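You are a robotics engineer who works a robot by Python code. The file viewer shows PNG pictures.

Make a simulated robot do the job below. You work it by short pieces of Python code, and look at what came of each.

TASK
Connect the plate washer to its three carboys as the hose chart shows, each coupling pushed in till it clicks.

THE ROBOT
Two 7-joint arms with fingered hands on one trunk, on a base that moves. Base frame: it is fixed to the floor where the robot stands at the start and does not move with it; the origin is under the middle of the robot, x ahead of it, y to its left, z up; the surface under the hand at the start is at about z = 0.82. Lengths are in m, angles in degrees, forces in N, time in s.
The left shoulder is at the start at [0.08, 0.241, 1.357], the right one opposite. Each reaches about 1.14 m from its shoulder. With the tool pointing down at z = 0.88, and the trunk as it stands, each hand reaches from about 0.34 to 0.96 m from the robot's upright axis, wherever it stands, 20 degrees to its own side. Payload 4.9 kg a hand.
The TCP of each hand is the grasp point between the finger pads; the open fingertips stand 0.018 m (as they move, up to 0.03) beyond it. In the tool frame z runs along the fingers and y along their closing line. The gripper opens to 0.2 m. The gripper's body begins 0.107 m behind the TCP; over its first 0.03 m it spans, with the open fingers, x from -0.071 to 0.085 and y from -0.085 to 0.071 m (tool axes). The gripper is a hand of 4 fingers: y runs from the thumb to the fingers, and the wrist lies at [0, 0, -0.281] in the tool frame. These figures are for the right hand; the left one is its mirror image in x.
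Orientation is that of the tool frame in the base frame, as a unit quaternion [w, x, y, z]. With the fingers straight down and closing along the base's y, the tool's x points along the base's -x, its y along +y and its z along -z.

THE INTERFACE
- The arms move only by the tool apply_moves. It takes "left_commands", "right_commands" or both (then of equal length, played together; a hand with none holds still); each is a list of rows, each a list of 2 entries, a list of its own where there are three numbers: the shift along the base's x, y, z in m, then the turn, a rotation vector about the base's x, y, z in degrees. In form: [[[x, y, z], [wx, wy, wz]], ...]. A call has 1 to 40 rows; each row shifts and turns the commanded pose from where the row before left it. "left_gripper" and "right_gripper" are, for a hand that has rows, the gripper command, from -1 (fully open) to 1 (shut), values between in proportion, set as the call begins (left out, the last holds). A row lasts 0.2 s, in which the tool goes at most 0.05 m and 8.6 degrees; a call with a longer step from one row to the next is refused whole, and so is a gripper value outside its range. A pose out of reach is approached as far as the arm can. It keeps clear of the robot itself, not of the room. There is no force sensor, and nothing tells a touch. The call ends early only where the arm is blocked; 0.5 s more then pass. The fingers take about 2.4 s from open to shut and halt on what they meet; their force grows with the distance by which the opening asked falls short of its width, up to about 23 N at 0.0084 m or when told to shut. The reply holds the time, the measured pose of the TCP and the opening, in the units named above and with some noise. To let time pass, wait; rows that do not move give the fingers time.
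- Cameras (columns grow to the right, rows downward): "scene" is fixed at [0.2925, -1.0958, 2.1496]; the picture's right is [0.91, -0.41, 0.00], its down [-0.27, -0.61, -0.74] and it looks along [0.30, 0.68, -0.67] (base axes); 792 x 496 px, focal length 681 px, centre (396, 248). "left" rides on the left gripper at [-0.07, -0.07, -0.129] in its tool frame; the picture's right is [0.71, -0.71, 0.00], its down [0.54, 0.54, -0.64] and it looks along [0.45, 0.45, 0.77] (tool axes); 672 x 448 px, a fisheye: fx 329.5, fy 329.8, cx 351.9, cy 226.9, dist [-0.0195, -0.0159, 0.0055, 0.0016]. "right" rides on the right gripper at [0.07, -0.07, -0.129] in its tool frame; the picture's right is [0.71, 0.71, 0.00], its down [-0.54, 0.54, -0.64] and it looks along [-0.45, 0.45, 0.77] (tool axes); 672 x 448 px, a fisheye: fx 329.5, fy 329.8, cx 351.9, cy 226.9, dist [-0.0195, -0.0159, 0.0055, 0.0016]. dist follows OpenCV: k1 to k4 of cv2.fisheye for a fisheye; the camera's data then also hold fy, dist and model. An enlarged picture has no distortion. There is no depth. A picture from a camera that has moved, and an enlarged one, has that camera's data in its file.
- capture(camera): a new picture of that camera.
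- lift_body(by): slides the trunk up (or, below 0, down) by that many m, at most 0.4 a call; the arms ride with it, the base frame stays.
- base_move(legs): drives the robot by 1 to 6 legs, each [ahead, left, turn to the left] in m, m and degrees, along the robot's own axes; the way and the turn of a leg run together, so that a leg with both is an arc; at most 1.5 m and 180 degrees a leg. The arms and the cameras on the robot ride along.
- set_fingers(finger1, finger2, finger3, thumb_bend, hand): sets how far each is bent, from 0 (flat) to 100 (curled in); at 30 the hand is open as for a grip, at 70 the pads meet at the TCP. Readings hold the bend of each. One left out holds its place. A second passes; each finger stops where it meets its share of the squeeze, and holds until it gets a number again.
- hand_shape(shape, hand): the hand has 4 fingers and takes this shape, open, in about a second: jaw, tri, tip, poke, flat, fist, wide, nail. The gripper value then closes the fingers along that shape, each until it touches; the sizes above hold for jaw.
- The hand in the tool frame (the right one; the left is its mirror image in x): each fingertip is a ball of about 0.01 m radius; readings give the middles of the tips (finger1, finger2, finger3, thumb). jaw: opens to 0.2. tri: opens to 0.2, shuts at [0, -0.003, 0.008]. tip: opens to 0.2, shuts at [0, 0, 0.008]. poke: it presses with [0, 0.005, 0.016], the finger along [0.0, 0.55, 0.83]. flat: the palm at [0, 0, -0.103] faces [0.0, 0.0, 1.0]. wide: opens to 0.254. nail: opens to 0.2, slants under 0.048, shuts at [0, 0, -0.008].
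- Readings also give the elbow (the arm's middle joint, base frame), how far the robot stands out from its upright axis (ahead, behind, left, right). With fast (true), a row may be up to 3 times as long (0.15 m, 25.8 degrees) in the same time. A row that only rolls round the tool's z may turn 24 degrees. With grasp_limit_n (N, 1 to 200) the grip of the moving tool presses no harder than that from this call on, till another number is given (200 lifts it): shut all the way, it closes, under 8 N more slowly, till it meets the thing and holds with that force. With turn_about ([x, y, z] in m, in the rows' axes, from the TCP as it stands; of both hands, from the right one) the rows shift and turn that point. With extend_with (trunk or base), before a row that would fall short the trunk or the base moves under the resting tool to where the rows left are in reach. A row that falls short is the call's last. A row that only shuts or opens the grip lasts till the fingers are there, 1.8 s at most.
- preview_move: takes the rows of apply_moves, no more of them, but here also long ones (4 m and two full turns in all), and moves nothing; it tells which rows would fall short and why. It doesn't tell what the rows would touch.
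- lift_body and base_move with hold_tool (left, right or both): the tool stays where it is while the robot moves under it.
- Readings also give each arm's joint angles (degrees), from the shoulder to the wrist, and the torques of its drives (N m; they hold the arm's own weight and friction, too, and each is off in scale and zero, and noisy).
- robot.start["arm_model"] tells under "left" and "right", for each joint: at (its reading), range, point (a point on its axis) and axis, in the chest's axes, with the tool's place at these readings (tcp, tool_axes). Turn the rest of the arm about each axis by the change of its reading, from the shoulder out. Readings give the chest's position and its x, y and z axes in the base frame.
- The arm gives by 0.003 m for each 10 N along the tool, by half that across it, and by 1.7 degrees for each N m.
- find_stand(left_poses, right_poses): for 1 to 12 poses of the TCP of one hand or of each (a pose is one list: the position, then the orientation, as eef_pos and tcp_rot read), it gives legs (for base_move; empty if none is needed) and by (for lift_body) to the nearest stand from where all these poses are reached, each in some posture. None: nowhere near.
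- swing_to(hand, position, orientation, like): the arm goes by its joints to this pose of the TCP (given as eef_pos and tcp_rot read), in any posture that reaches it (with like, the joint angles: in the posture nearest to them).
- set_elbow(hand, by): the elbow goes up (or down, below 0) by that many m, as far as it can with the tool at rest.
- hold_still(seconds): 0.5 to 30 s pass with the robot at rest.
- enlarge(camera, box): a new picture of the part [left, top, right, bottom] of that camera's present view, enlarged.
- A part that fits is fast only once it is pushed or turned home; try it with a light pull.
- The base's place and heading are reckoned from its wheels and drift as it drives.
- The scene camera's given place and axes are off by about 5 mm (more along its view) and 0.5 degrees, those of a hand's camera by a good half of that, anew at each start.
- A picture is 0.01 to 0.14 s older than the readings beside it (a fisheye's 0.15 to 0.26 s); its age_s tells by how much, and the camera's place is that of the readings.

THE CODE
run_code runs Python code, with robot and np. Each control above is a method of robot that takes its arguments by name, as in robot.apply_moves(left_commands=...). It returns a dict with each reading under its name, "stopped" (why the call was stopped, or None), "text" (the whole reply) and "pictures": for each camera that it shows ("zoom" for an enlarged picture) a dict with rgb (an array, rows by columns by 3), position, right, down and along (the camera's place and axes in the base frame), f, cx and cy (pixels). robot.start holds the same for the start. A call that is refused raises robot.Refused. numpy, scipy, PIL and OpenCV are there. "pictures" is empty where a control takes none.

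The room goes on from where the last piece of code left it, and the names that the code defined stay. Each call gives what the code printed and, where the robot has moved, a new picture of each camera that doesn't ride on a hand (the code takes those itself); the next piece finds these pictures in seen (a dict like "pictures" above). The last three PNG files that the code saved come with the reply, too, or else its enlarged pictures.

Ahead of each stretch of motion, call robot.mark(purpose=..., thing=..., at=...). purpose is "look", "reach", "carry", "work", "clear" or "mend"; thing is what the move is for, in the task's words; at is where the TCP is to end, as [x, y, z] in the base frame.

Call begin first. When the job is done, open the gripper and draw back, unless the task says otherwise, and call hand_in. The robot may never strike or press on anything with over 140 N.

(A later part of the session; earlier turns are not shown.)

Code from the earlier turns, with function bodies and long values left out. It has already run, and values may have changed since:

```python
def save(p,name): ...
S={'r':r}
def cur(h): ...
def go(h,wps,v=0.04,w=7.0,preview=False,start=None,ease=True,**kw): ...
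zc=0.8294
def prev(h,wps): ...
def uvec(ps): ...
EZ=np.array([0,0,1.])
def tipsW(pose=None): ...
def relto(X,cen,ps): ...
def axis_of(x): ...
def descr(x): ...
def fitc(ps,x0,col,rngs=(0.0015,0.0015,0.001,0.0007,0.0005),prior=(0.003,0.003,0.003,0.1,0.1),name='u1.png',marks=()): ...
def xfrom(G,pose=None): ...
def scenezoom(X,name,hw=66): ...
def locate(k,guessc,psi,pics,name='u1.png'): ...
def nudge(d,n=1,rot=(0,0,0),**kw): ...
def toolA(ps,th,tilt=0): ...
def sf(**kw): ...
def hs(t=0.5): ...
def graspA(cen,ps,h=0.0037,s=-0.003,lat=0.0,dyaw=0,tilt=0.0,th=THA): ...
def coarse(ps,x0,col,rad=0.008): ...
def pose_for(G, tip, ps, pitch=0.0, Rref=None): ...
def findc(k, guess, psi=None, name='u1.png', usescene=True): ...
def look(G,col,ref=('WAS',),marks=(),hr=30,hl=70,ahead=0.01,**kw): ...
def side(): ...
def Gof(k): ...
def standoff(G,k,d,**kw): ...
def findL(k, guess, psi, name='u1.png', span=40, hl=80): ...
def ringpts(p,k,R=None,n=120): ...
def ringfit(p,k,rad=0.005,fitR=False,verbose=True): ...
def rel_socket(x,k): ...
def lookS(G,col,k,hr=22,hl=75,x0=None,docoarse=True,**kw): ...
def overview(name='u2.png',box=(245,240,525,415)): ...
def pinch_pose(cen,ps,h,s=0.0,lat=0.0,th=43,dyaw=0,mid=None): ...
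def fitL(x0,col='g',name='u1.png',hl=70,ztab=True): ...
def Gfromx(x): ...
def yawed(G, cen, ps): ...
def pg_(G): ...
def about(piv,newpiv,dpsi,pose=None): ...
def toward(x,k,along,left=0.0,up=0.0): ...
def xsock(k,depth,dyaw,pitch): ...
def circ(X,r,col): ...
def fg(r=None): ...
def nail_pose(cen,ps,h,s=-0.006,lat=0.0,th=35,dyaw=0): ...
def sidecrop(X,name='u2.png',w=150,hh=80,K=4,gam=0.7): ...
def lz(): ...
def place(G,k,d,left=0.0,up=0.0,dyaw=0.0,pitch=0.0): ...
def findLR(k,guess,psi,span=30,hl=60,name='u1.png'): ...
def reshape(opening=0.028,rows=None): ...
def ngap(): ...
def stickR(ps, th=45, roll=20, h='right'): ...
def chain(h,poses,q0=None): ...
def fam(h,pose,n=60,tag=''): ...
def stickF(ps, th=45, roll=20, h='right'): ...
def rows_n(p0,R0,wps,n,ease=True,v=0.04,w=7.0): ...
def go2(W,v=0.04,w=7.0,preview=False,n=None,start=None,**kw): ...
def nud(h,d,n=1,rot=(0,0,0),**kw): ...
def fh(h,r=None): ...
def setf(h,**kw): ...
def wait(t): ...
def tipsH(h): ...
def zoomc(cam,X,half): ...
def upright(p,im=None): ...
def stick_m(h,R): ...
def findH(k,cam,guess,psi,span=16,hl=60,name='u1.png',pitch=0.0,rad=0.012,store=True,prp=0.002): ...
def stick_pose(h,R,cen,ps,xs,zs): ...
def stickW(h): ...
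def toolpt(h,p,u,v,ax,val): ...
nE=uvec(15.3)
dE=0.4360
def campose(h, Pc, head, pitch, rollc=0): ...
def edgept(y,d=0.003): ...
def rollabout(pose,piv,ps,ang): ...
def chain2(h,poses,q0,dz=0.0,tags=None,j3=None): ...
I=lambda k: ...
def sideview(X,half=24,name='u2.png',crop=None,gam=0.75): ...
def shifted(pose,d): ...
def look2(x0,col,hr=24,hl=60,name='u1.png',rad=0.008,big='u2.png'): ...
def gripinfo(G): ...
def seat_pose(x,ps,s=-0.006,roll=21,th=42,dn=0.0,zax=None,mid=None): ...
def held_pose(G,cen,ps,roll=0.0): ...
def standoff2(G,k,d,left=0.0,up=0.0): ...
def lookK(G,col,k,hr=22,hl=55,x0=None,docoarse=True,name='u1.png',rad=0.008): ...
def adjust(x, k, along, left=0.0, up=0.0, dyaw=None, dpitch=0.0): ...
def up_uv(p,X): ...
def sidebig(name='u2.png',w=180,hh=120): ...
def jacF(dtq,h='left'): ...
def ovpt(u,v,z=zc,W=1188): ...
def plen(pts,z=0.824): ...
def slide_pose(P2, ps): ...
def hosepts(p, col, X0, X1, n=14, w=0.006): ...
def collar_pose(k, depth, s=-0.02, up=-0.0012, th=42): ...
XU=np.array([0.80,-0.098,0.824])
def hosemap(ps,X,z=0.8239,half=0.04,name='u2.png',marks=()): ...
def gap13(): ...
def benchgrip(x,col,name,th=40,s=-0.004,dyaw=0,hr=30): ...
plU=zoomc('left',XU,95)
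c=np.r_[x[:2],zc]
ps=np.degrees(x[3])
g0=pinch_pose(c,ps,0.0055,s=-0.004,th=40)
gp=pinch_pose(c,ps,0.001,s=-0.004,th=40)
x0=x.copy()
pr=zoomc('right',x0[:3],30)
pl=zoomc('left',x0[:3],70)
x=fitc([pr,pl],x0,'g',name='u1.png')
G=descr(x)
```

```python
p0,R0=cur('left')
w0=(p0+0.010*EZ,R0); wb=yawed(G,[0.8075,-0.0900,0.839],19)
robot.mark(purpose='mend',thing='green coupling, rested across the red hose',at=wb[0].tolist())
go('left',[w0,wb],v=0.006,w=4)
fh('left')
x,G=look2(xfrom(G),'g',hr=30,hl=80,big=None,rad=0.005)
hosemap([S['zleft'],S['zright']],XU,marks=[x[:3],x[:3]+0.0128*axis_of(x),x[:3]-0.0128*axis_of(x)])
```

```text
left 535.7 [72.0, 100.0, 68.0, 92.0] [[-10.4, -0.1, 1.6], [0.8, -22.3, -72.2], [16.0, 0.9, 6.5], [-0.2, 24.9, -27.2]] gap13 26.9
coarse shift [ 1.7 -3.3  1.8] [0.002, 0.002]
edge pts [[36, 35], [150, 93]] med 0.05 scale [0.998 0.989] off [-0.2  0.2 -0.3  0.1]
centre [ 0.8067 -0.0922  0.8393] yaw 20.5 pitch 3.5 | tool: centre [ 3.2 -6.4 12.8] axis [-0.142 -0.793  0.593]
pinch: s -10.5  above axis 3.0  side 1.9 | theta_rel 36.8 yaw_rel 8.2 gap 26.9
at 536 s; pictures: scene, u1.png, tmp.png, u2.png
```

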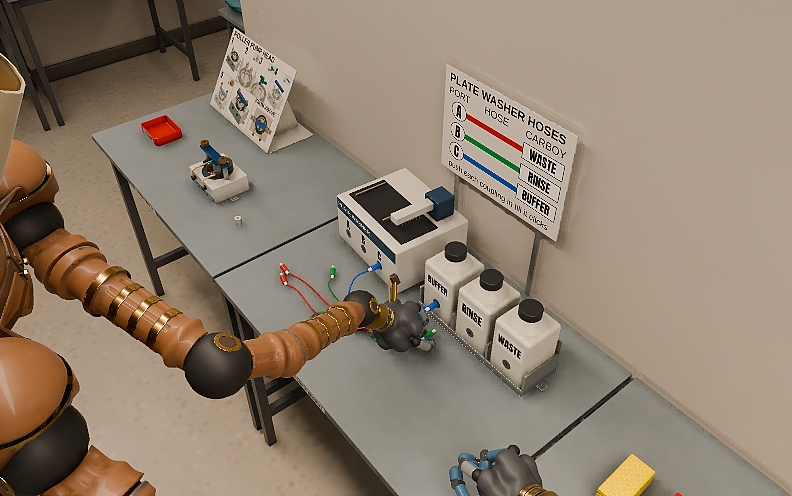

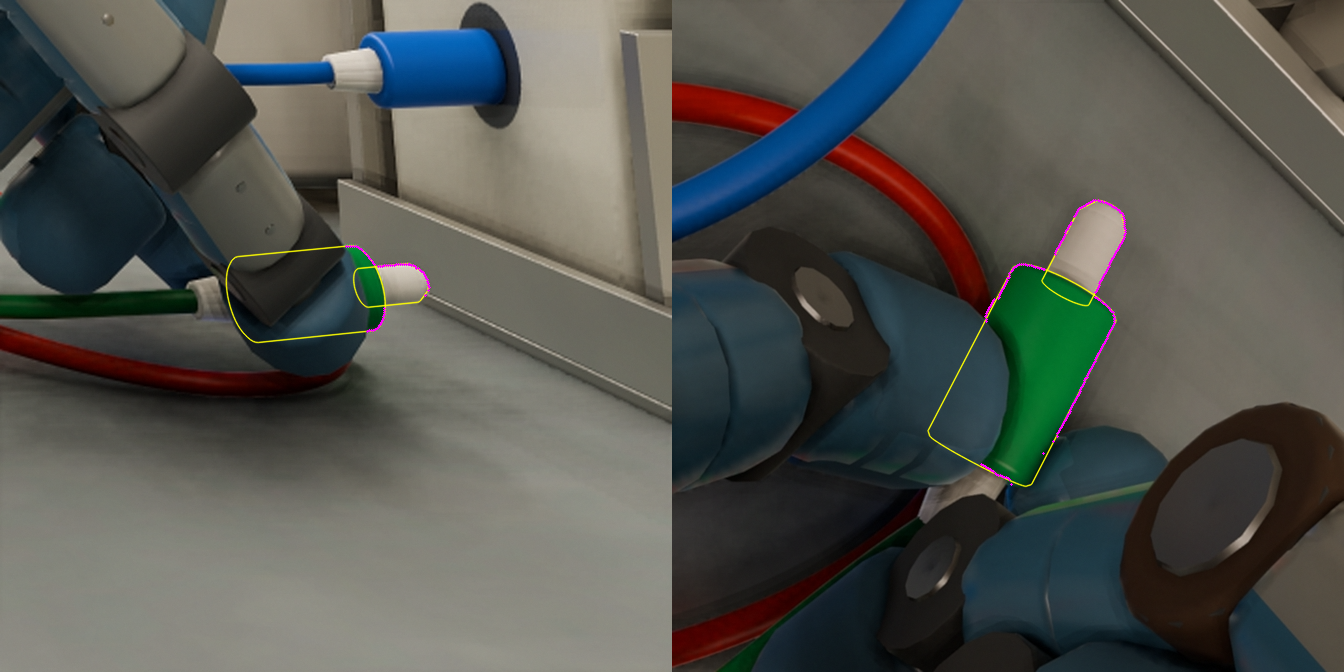

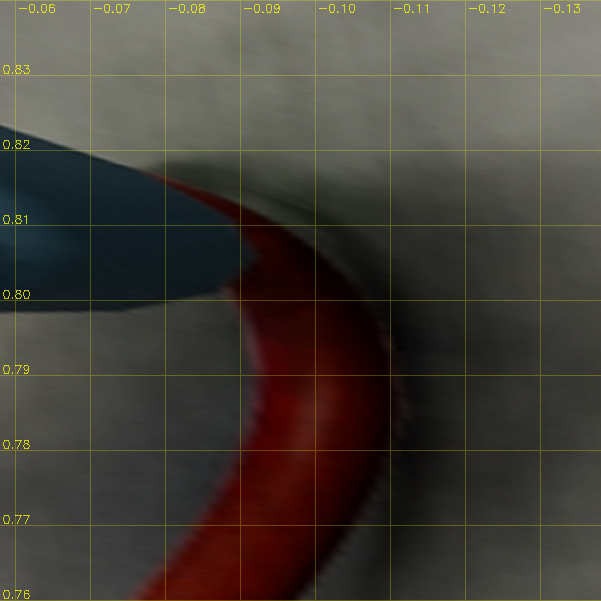

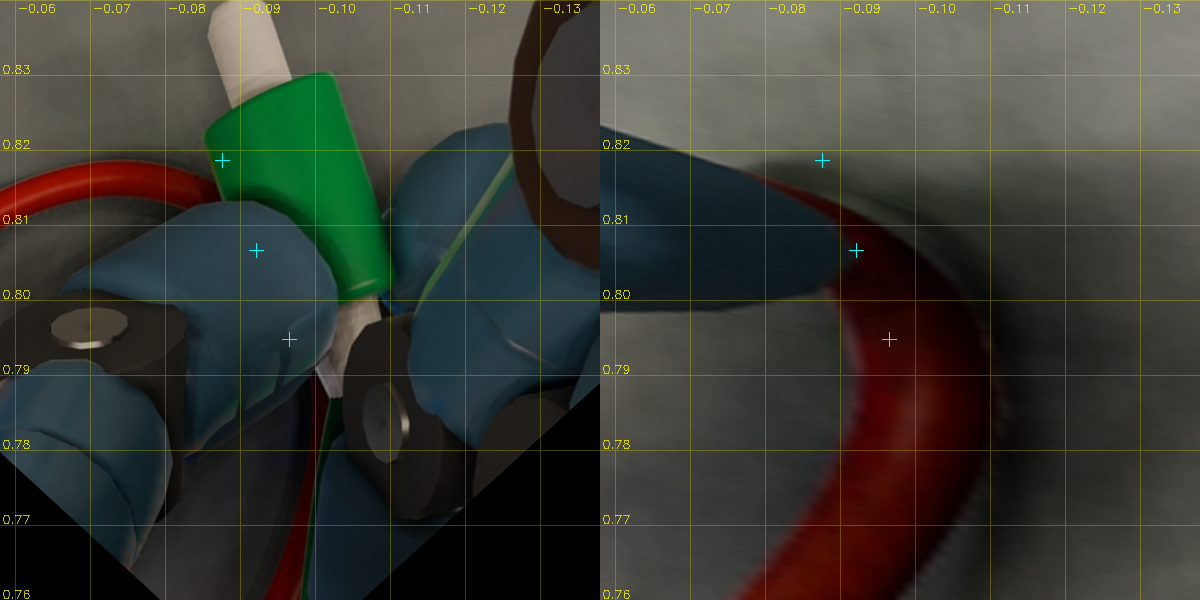

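```python
wa=yawed(G,[0.8120,-0.0885,0.8385],19); wb=yawed(G,[0.8120,-0.0885,0.8332],19)
go('left',[wa,wb],v=0.004,w=4)
x0=xfrom(G)
setf('left',finger1=67.3,finger3=67.3)
wait(0.5)
x,G=look2(x0,'g',hr=30,hl=70,big='u2.png',rad=0.006)
print(relto(tipsW(),x[:3],np.degrees(x[3])))
```

```text
left 538.7 [71.0, 100.0, 67.0, 92.0] [[-13.4, -0.2, 3.3], [-0.4, -23.0, -73.0], [18.2, -0.4, 8.2], [-0.2, 24.9, -27.2]] gap13 32.0
coarse shift [ 6.4  0.3 -3.7] [0.0021, 0.0021]
edge pts [[13, 2], [181, 29]] med 0.04 scale [1.003 0.987] off [ 0.2 -0.1  0.2 -0.2]
centre [ 0.8211 -0.0897  0.8306] yaw 12.9 pitch 12.3 | tool: centre [ 4.3 -9.5 22.6] axis [-0.039 -0.886  0.463]
pinch: s -15.8  above axis 8.9  side 3.9 | theta_rel 27.6 yaw_rel 2.2 gap 30.7
[[-16.6  19.3   6.1]
 [-50.8   7.   81.9]
 [-18.  -11.3   4.4]
 [-58.1   6.9  16. ]]
at 540 s; pictures: scene, u1.png, u2.png
```

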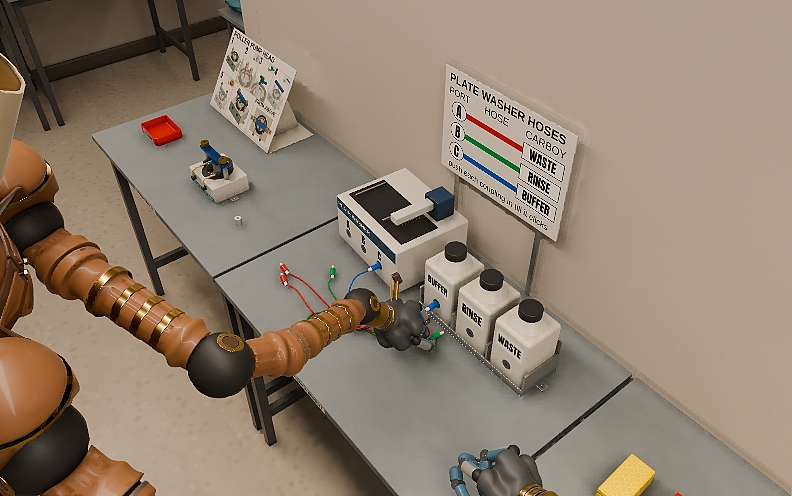

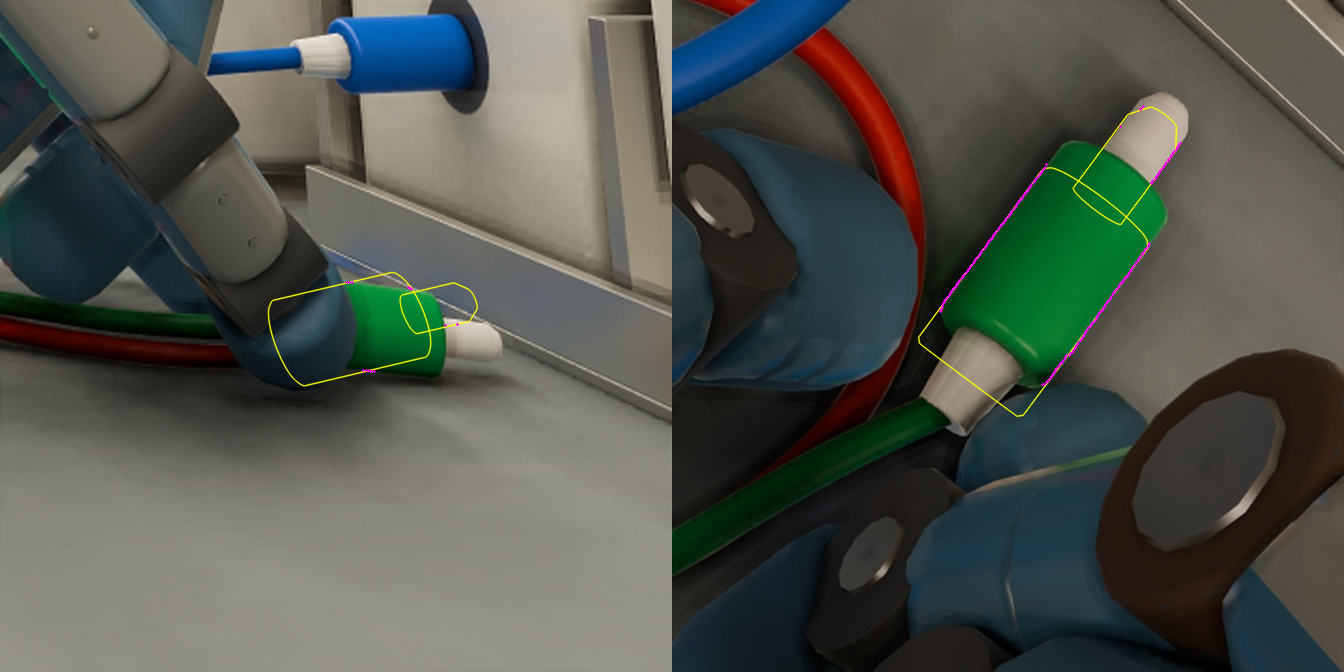

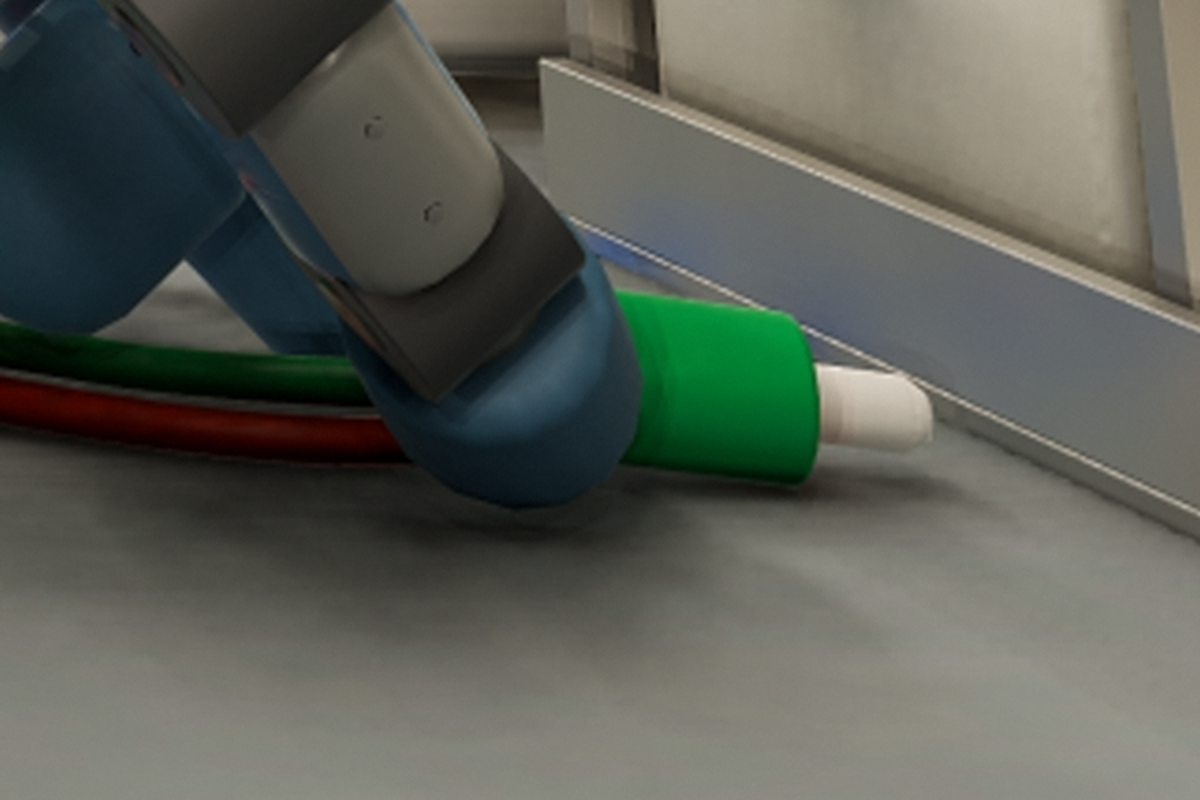

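```python
x0=np.r_[0.8235,-0.0905,0.8300,np.radians(12),np.radians(-4)]
pr=zoomc('right',x0[:3],30); pl=zoomc('left',x0[:3],80); S['zright'],S['zleft']=pr,pl
x=fitc([pr,pl],coarse([pr,pl],x0,'g',rad=0.005),'g',name='u1.png'); G=descr(x); gripinfo(G); print(relto(tipsW(),x[:3],np.degrees(x[3])))
hosemap([S['zleft'],S['zright']],XU,marks=[x[:3],x[:3]+0.0128*axis_of(x),x[:3]-0.0128*axis_of(x)])
overview('u3.png',box=(290,270,480,389))
```

```text
coarse shift [ 4.8  1.6 -0.6] [0.0008, 0.0008]
edge pts [[114, 42], [230, 56]] med 0.04 scale [0.995 1.   ] off [-0.2  0.2 -0.3  0.2]
centre [ 0.8272 -0.0899  0.8289] yaw 7.0 pitch 0.4 | tool: centre [  5.6 -13.   27.7] axis [ 0.062 -0.769  0.636]
pinch: s -23.6  above axis 7.1  side 3.2 | theta_rel 39.6 yaw_rel -3.5 gap 30.7
[[-24.5  18.5   7.8]
 [-57.3   2.7  83.6]
 [-22.8 -12.1   6.1]
 [-64.5   1.9  17.7]]
at 540 s; pictures: tmp.png, u2.png, u3.png
```

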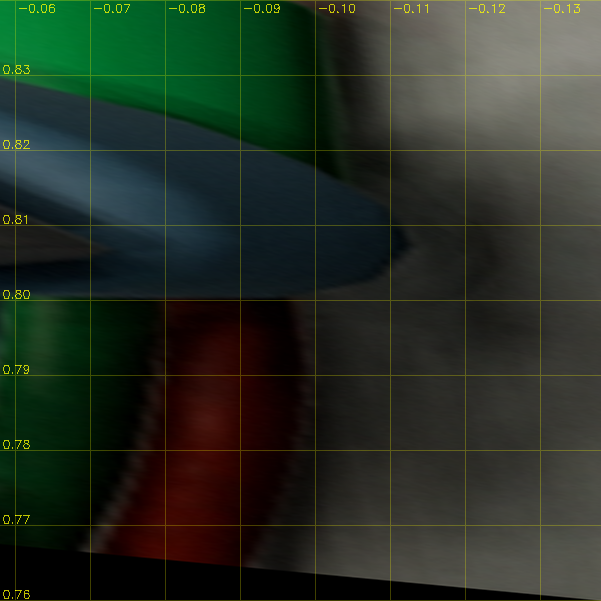

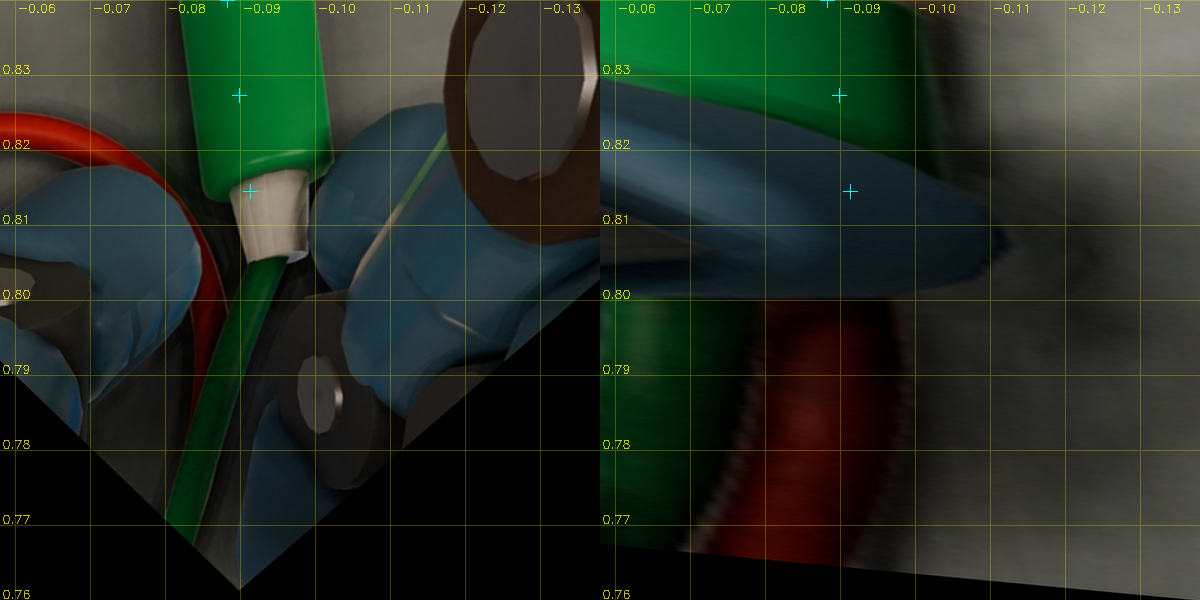

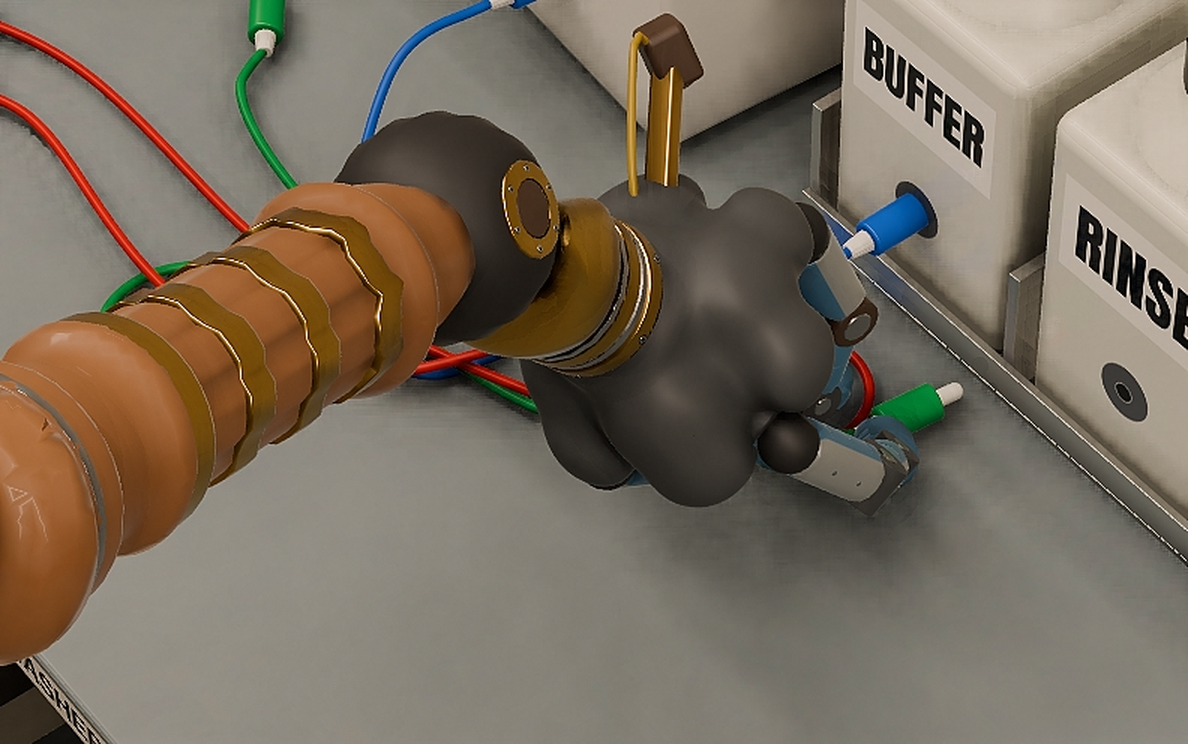

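```python
c=np.r_[x[:2],zc]; ps=np.degrees(x[3])
robot.mark(purpose='mend',thing='green coupling that slid off the hose',at=c.tolist())
nud('left',[0,0,0.005],2)
setf('left',finger1=65.5,finger3=65.5)
g0=pinch_pose(c,ps,0.012,s=0.002,th=40,dyaw=-12)
go('left',[g0],v=0.008,w=5)
x,G=look2(x,'g',hr=30,hl=70,big=None,rad=0.008)
print(relto(tipsW(),x[:3],np.degrees(x[3])))
hosemap([S['zleft'],S['zright']],np.array([0.82,-0.085,0.824]),marks=[x[:3],*tipsW()[[0,2]]])
```

```text
left 541.9 [65.0, 100.0, 65.0, 91.0] [[-21.8, 0.0, 8.0], [-0.6, -23.8, -74.1], [22.3, -0.4, 8.2], [-0.2, 24.9, -27.2]] gap13 44.1
coarse shift [-1.4  0.3 -4.5] [0.0073, 0.0073]
edge pts [[23, 0], [24, 0]] med 0.09 scale [0.999 1.001] off [-0.  0. -0.  0.]
centre [ 0.828  -0.0874  0.8267] yaw 6.1 pitch -6.5 | tool: centre [ 0.6  8.3 21.1] axis [-0.182 -0.676  0.714]
pinch: s -4.4  above axis 13.7  side 1.4 | theta_rel 46.6 yaw_rel 10.5 gap 44.8
[[  0.   23.3  13. ]
 [-36.2   6.9  92.1]
 [ -5.6 -21.1  15.4]
 [-42.8   8.7  26.5]]
at 544 s; pictures: scene, u1.png, tmp.png, u2.png
```

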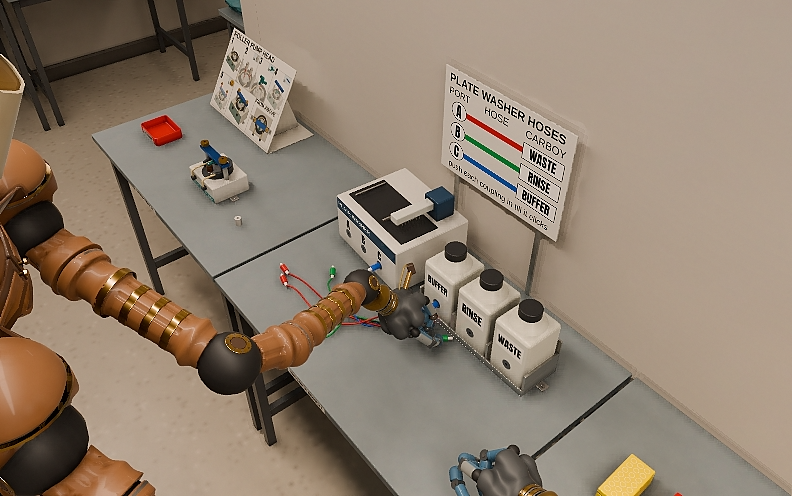

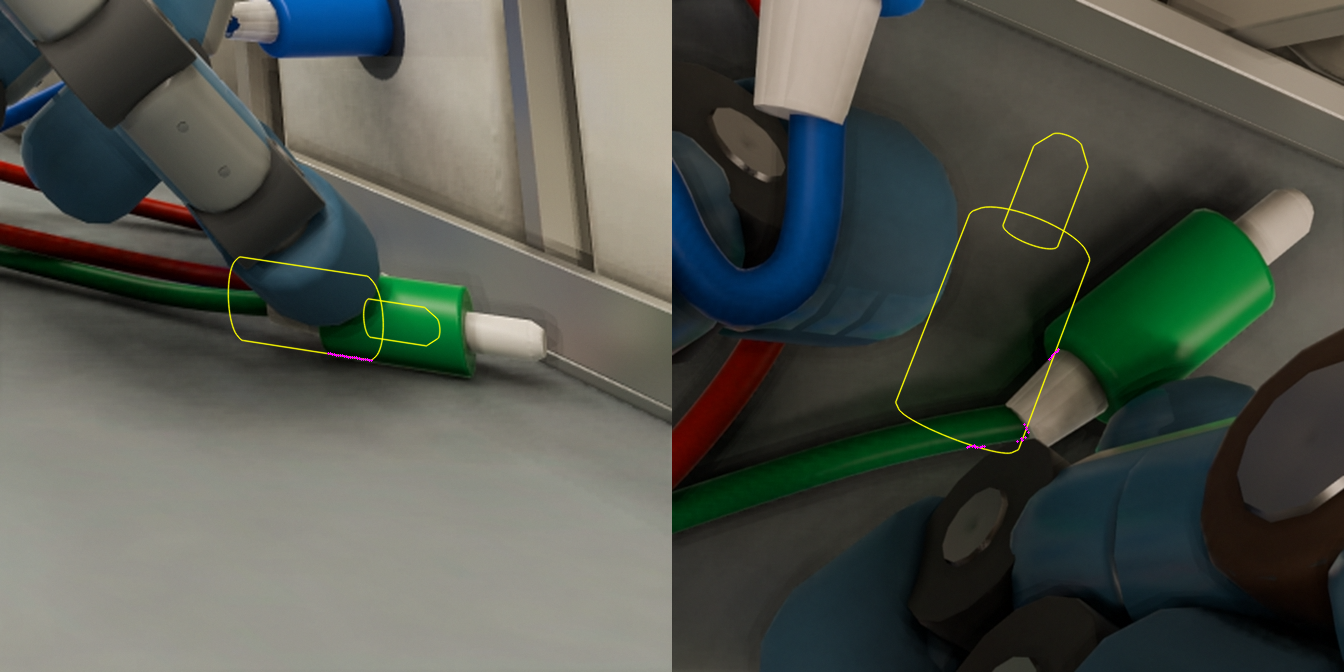

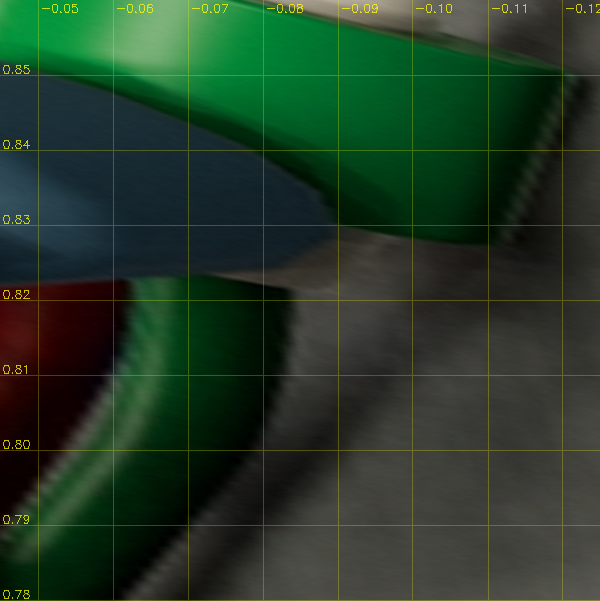

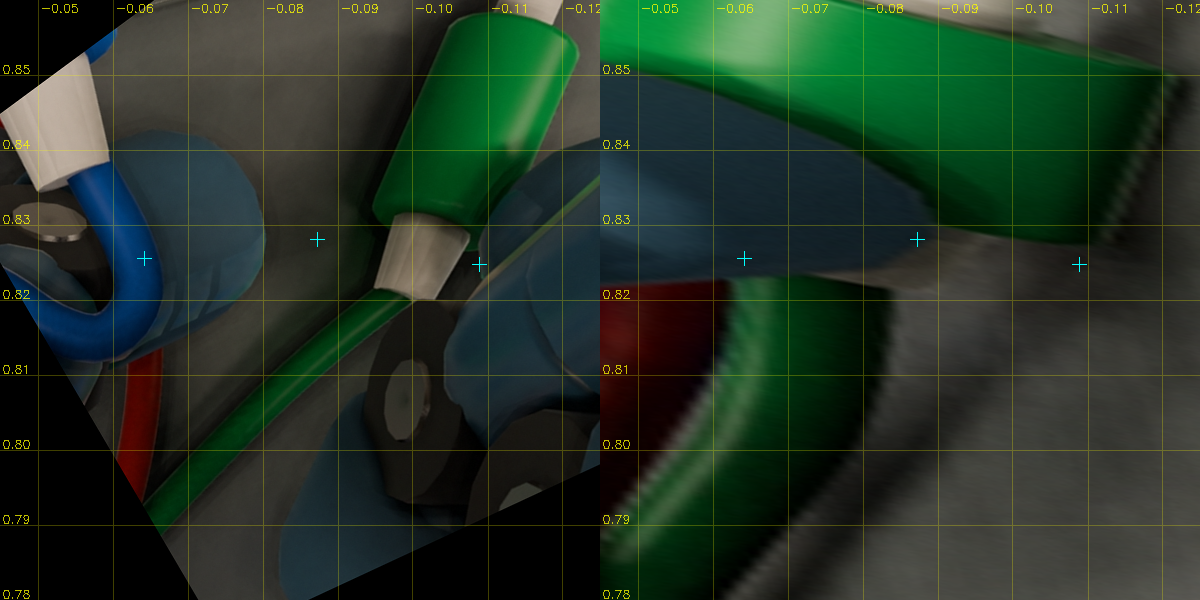

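```python
x=findH('g2','left',[0.841,-0.104],-25,span=16,hl=70,name='u1.png',rad=0.010)
print(relto(tipsW(),x[:3],np.degrees(x[3])), 0.8195-nE@x[:3])
sideview(np.array([0.80,-0.06,0.86]),half=65,name='u2.png')
p=zoomc('left',np.array([0.80,-0.04,0.86]),130); save(p,'u3.png')
```

```text
edge pts [[179, 17]] med 0.04 scale [0.996] off [-0. -0.]
g2 left [ 0.8439 -0.1063  0.829 ] [-23.7   0. ]
[[-33.8  31.1  10.7]
 [-57.   -1.1  89.8]
 [-16.5 -10.1  13.1]
 [-63.7  -2.8  24.1]] 0.03353280152814386
at 544 s; pictures: u1.png, u2.png, u3.png
```

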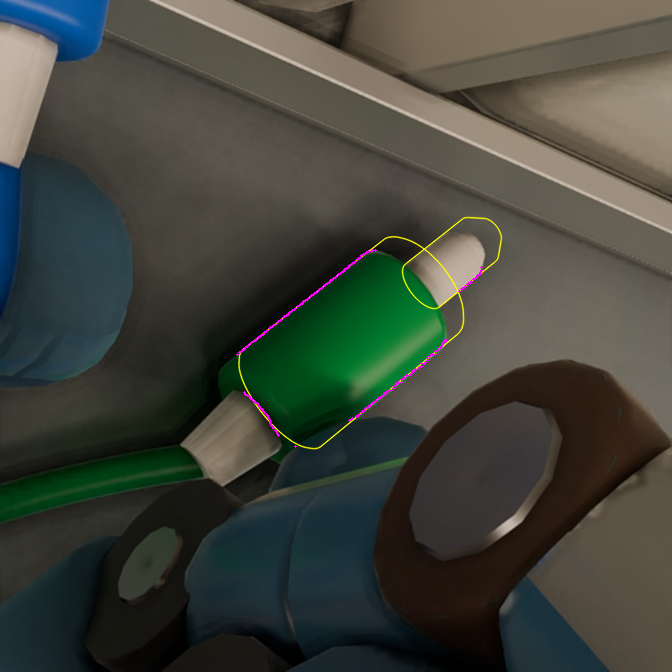

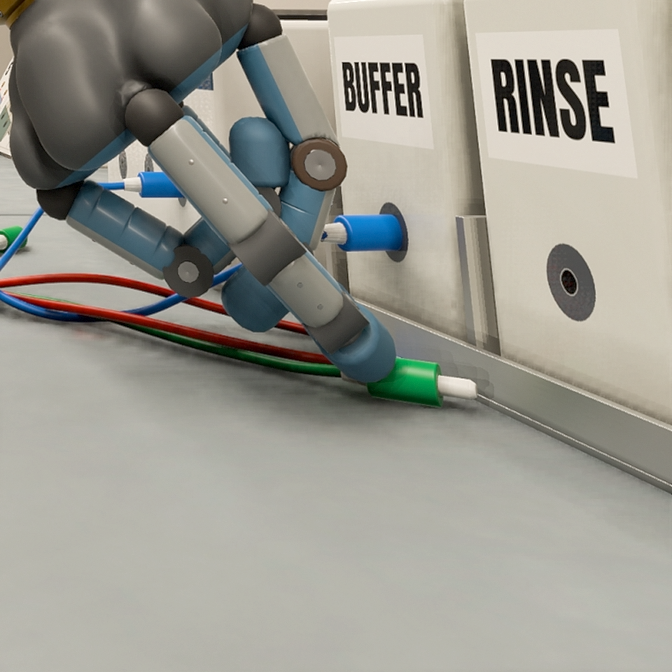

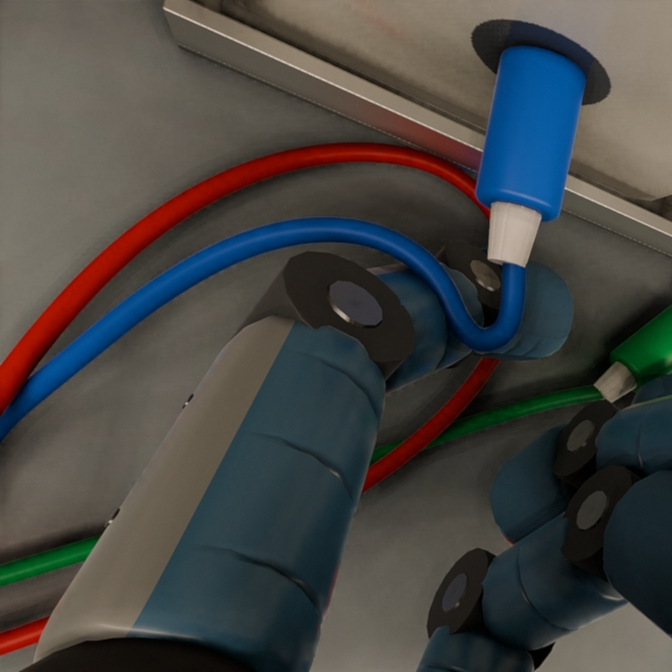

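```python
w1=pinch_pose([0.8235,-0.097],-8,0.0085,th=40); w2=pinch_pose([0.818,-0.108],-14,0.006,th=40); w3=pinch_pose([0.796,-0.146],-32,0.006,th=40)
robot.mark(purpose='mend',thing='green coupling, swept clear of the blue plug',at=w3[0].tolist())
go('left',[w1,w2,w3],v=0.008,w=4)
wait(0.5); fh('left')
p=zoomc('left',np.array([0.81,-0.15,zc]),80); save(p,'u3.png')
x=findH('g2','left',[0.810,-0.150],-35,span=28,hl=80,name='u1.png',rad=0.02)
print(relto(tipsW(),x[:3],np.degrees(x[3])), 0.8195-nE@x[:3])
sideview(np.array([0.80,-0.10,0.85]),half=60,name='u2.png')
```

```text
left 547.1 [65.0, 100.0, 65.0, 92.0] [[-22.7, 0.9, 7.4], [0.9, -23.4, -72.3], [22.3, -0.4, 8.2], [-0.2, 24.9, -27.2]] gap13 45.0
edge pts [[197, 53]] med 0.01 scale [1.003] off [0. 0.]
g2 left [ 0.8176 -0.1514  0.829 ] [-40.2   0. ]
[[-19.1  11.3   7.1]
 [-48.3 -16.5  83.8]
 [-11.4 -33.1   7.4]
 [-56.2 -16.6  18.2]] 0.07086456262204921
at 547 s; pictures: scene, u3.png, u1.png, u2.png
```

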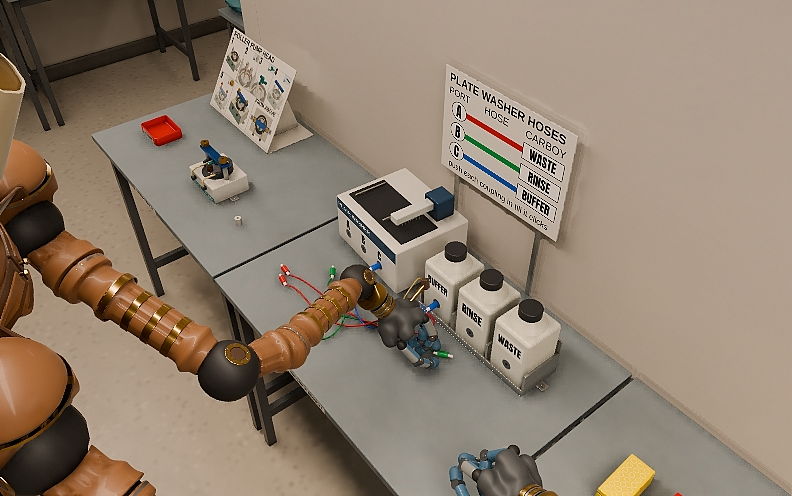

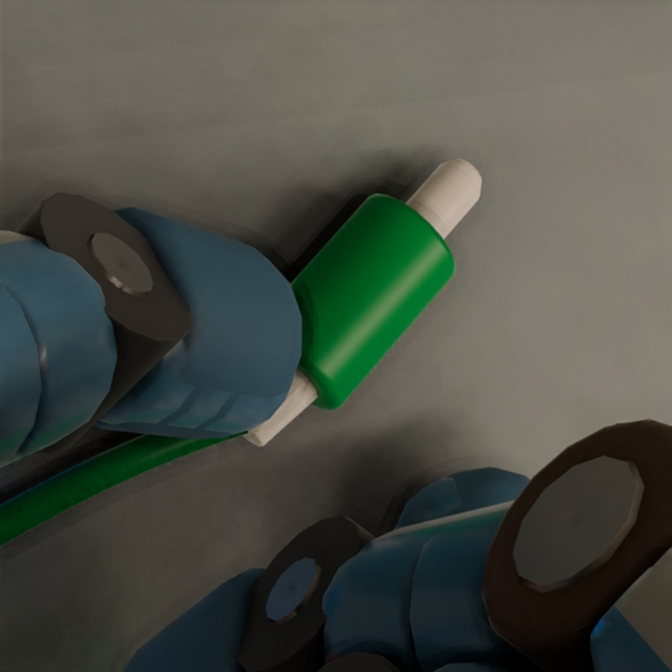

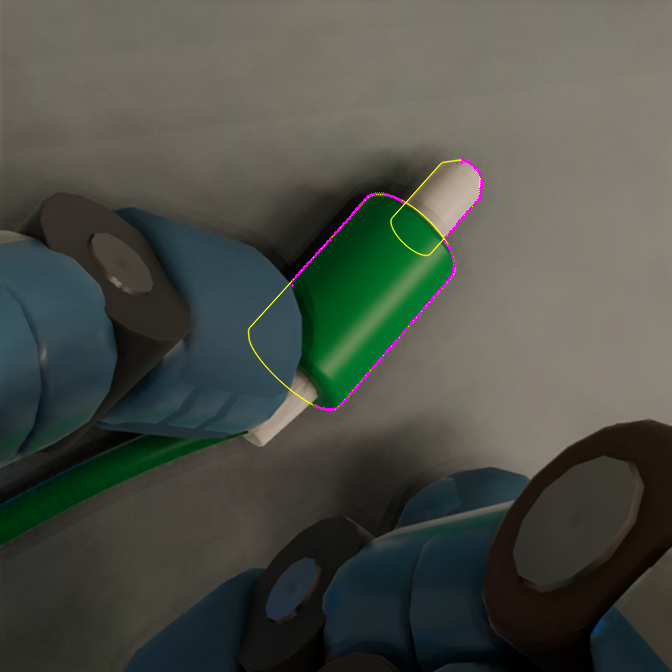

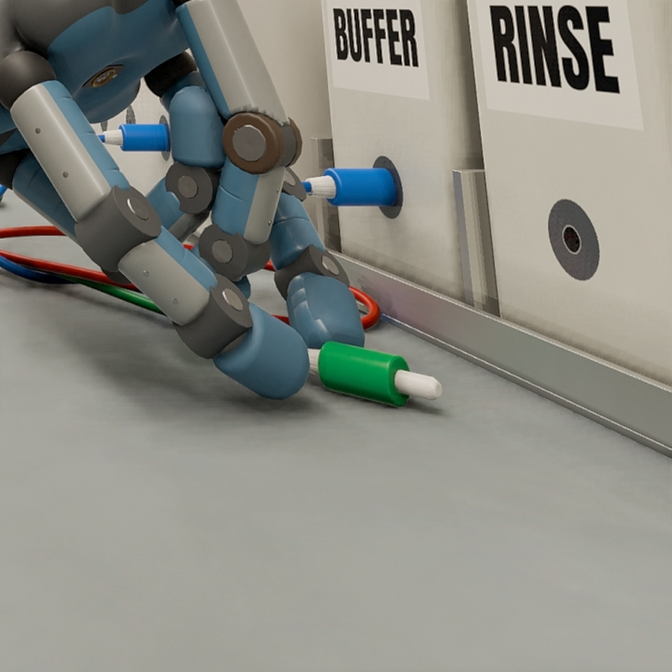

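```python
c=np.r_[x[:2],zc]; ps=np.degrees(x[3])
g0=pinch_pose(c,ps,0.0065,s=-0.014,lat=-0.001,th=40,dyaw=4); g1_=pinch_pose(c,ps,0.0065,s=-0.003,th=40,dyaw=2)
robot.mark(purpose='reach',thing='green coupling for RINSE',at=g1_[0].tolist())
go('left',[g0,g1_],v=0.007,w=4)
x,G=look2(x,'g',hr=30,hl=60,big=None,rad=0.008)
print(relto(tipsW(),x[:3],np.degrees(x[3])))
```

```text
coarse shift [2.4 0.1 0.6] [0.0001, 0.0001]
edge pts [[73, 52], [296, 71]] med 0.04 scale [0.999 1.008] off [-0.3  0.1 -0.1  0.5]
centre [ 0.8198 -0.1507  0.8294] yaw -39.8 pitch -0.2 | tool: centre [-1.5  0.2 16.6] axis [ 0.026 -0.763  0.646]
pinch: s -5.7  above axis 6.7  side -1.4 | theta_rel 40.3 yaw_rel -1.5 gap 45.0
[[ -7.   21.1   6.5]
 [-39.1  -3.1  83.2]
 [ -4.3 -23.9   6.9]
 [-47.   -2.5  17.6]]
at 549 s; pictures: scene, u1.png
```

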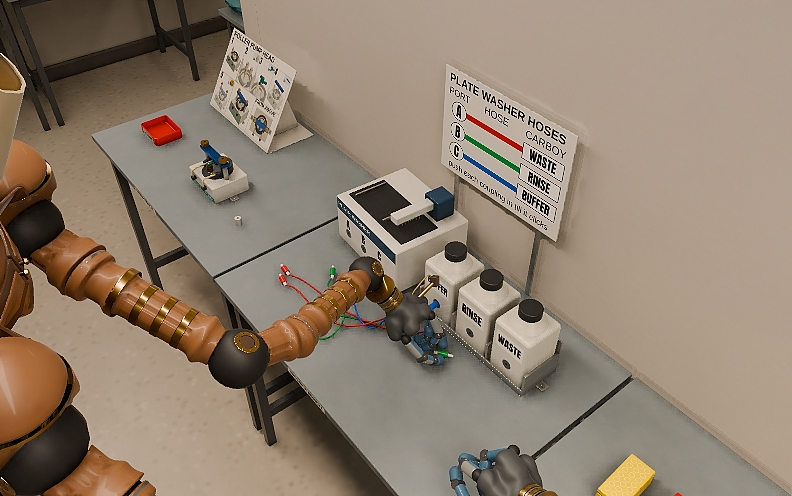

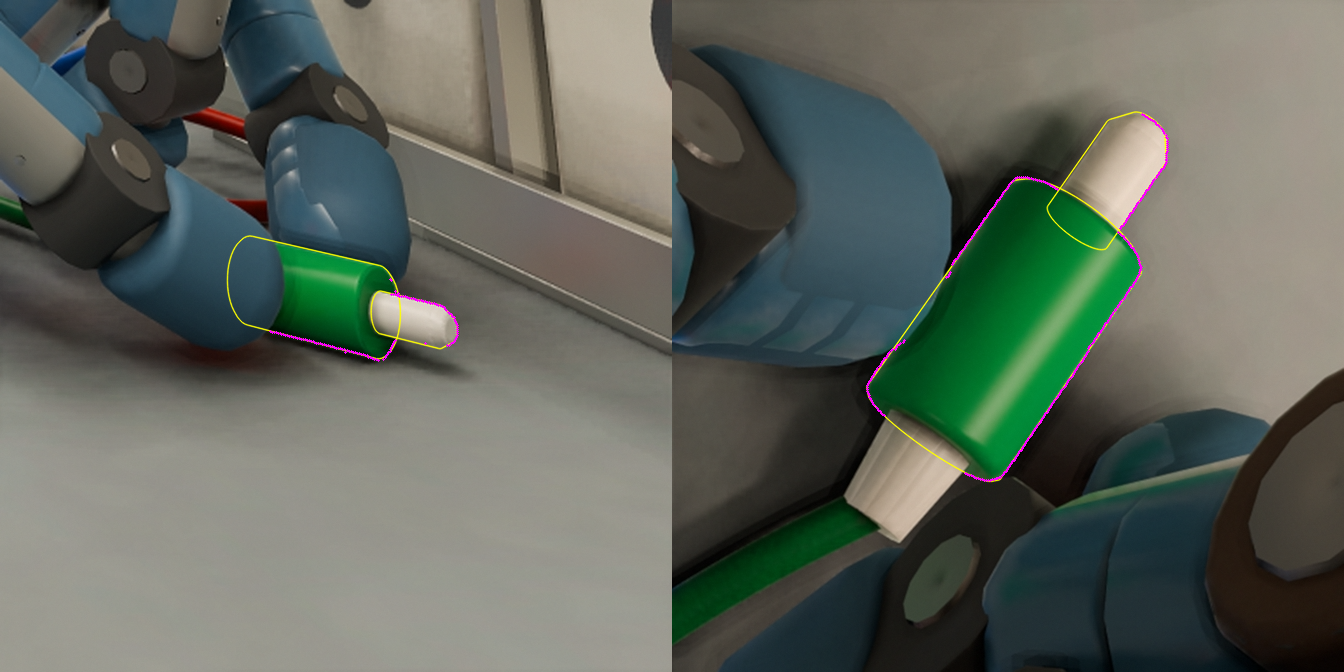

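```python
x,G=benchgrip(x,'g','green coupling for RINSE',s=-0.003)
def edge_pose(G,y,ps,roll,z,d=0.003,s=-0.004):
    e=edgept(y,d); cen=e-s*uvec(ps); cen[2]=z; return held_pose(G,cen,ps,roll)
eP=edge_pose(G,-0.11,-90,23,0.834)
wa=yawed(G,[0.72,-0.195,0.843],-68); wb=held_pose(G,[0.58,-0.17,0.845],-92,8)
prev('left',[wa,wb,eP])
```

```text
left 551.0 [69.0, 100.0, 69.0, 93.0] [[-15.1, 0.5, 6.2], [0.0, -22.2, -73.0], [16.1, -0.2, 6.1], [-0.2, 24.9, -27.2]] gap13 31.2
coarse shift [-0.7 -0.1  0.1] [0.0004, 0.0004]
edge pts [[56, 49], [160, 80]] med 0.05 scale [1.002 1.002] off [-0.1  0.  -0.   0.2]
centre [ 0.8189 -0.15    0.8292] yaw -39.9 pitch -0.1 | tool: centre [-0.8  0.2 10.1] axis [ 0.001 -0.766  0.643]
pinch: s -2.5  above axis 3.1  side -1.3 | theta_rel 40.0 yaw_rel -0.1 gap 31.2
every row is in reach
left fingertips at the last pose, as now bent (base frame): [[0.498, -0.111, 0.841], [0.454, -0.078, 0.905], [0.469, -0.111, 0.829], [0.48, -0.071, 0.844]]
at 551 s; pictures: scene, u1.png
```

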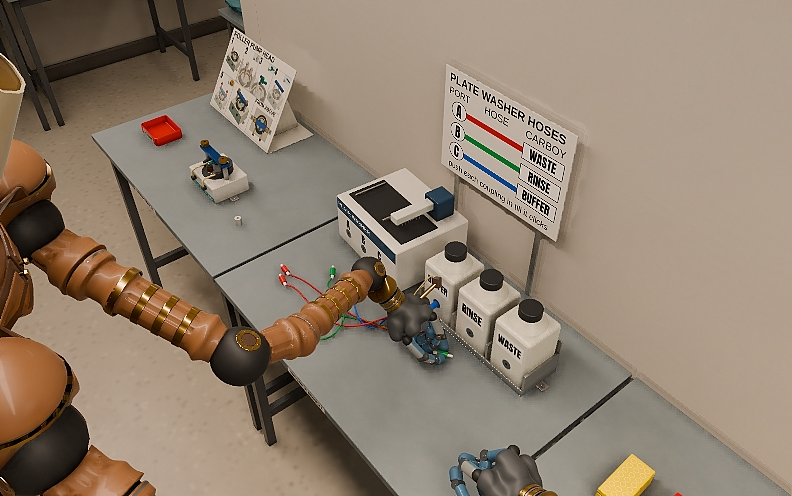

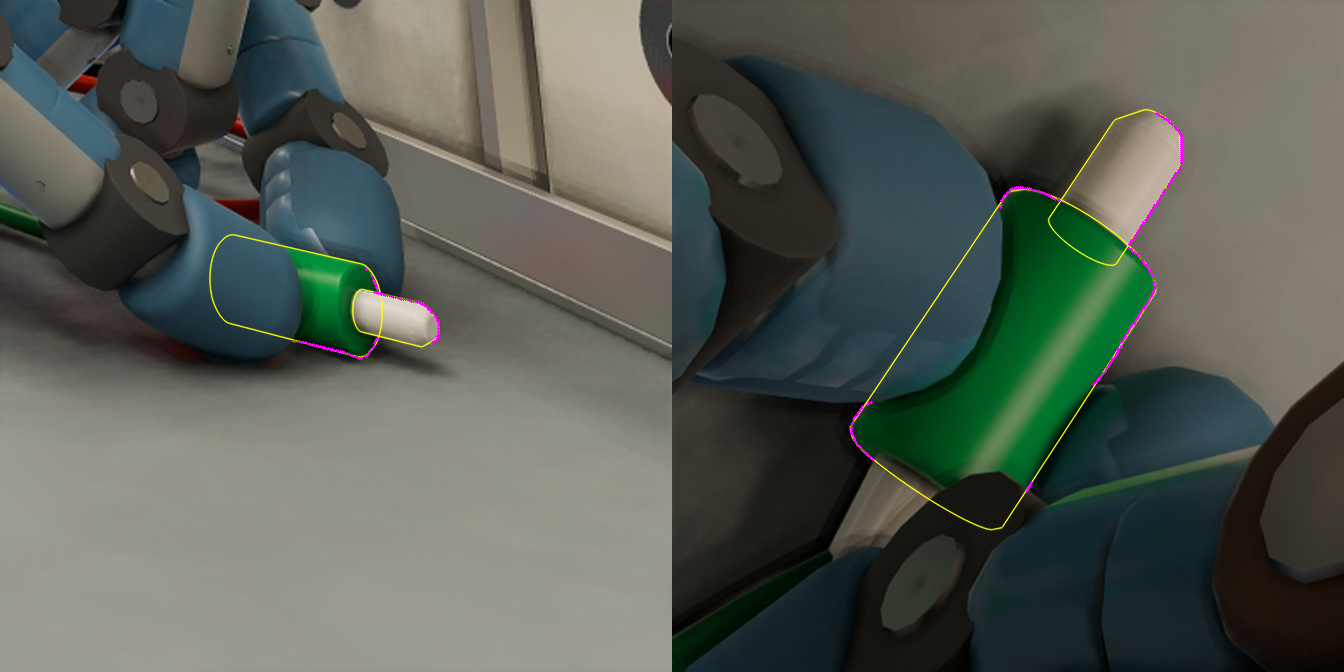

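```python
p0,R0=cur('left')
w0=(p0+0.012*EZ+np.array([-0.004,-0.004,0]),R0)
eP=edge_pose(G,-0.11,-90,23,0.8365,d=0.004,s=-0.003)
robot.mark(purpose='carry',thing='green coupling, to the bench edge for a deeper grip',at=eP[0].tolist())
go('left',[w0,wa,wb,eP],v=0.03,w=6)
fh('left')
x,G=look2(xfrom(G),'g',hr=30,hl=60,big='u2.png',rad=0.006)
def edgeinfo(x):
    T=tipsW(); m=(T[0]+T[2])/2; a=axis_of(x); q=x[:3]+((m-x[:3])@a)*a
    print('axis at pinch: inside edge %.1f height %.1f | tips inside'%((nE@q-dE)*1000,(q[2]-zc)*1000),((T[[0,2]]@nE-dE)*1000).round(1),'heights',((T[:,2]-zc)*1000).round(1)); return q
q=edgeinfo(x)
overview('u3.png')
```

```text
left 554.8 [69.0, 100.0, 70.0, 91.0] [[-15.0, 1.8, 5.1], [0.0, -22.2, -73.0], [13.9, 1.9, 4.9], [-0.2, 24.9, -27.2]] gap13 28.9
coarse shift [-1.7  0.8 -0.4] [0.0007, 0.0007]
edge pts [[84, 30], [150, 116]] med 0.06 scale [1.012 0.995] off [ 0.5  0.2 -0.6 -0.1]
centre [ 0.4862 -0.1118  0.833 ] yaw -96.5 pitch 4.0 | tool: centre [0.4 1.8 9.8] axis [ 0.075 -0.828  0.556]
pinch: s -2.8  above axis 4.0  side 0.7 | theta_rel 33.9 yaw_rel -4.3 gap 28.9
axis at pinch: inside edge 4.4 height 3.4 | tips inside [16.5 -9.1] heights [13.  76.1  1.6 16.2]
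at 556 s; pictures: scene, u1.png, u2.png, u3.png
```

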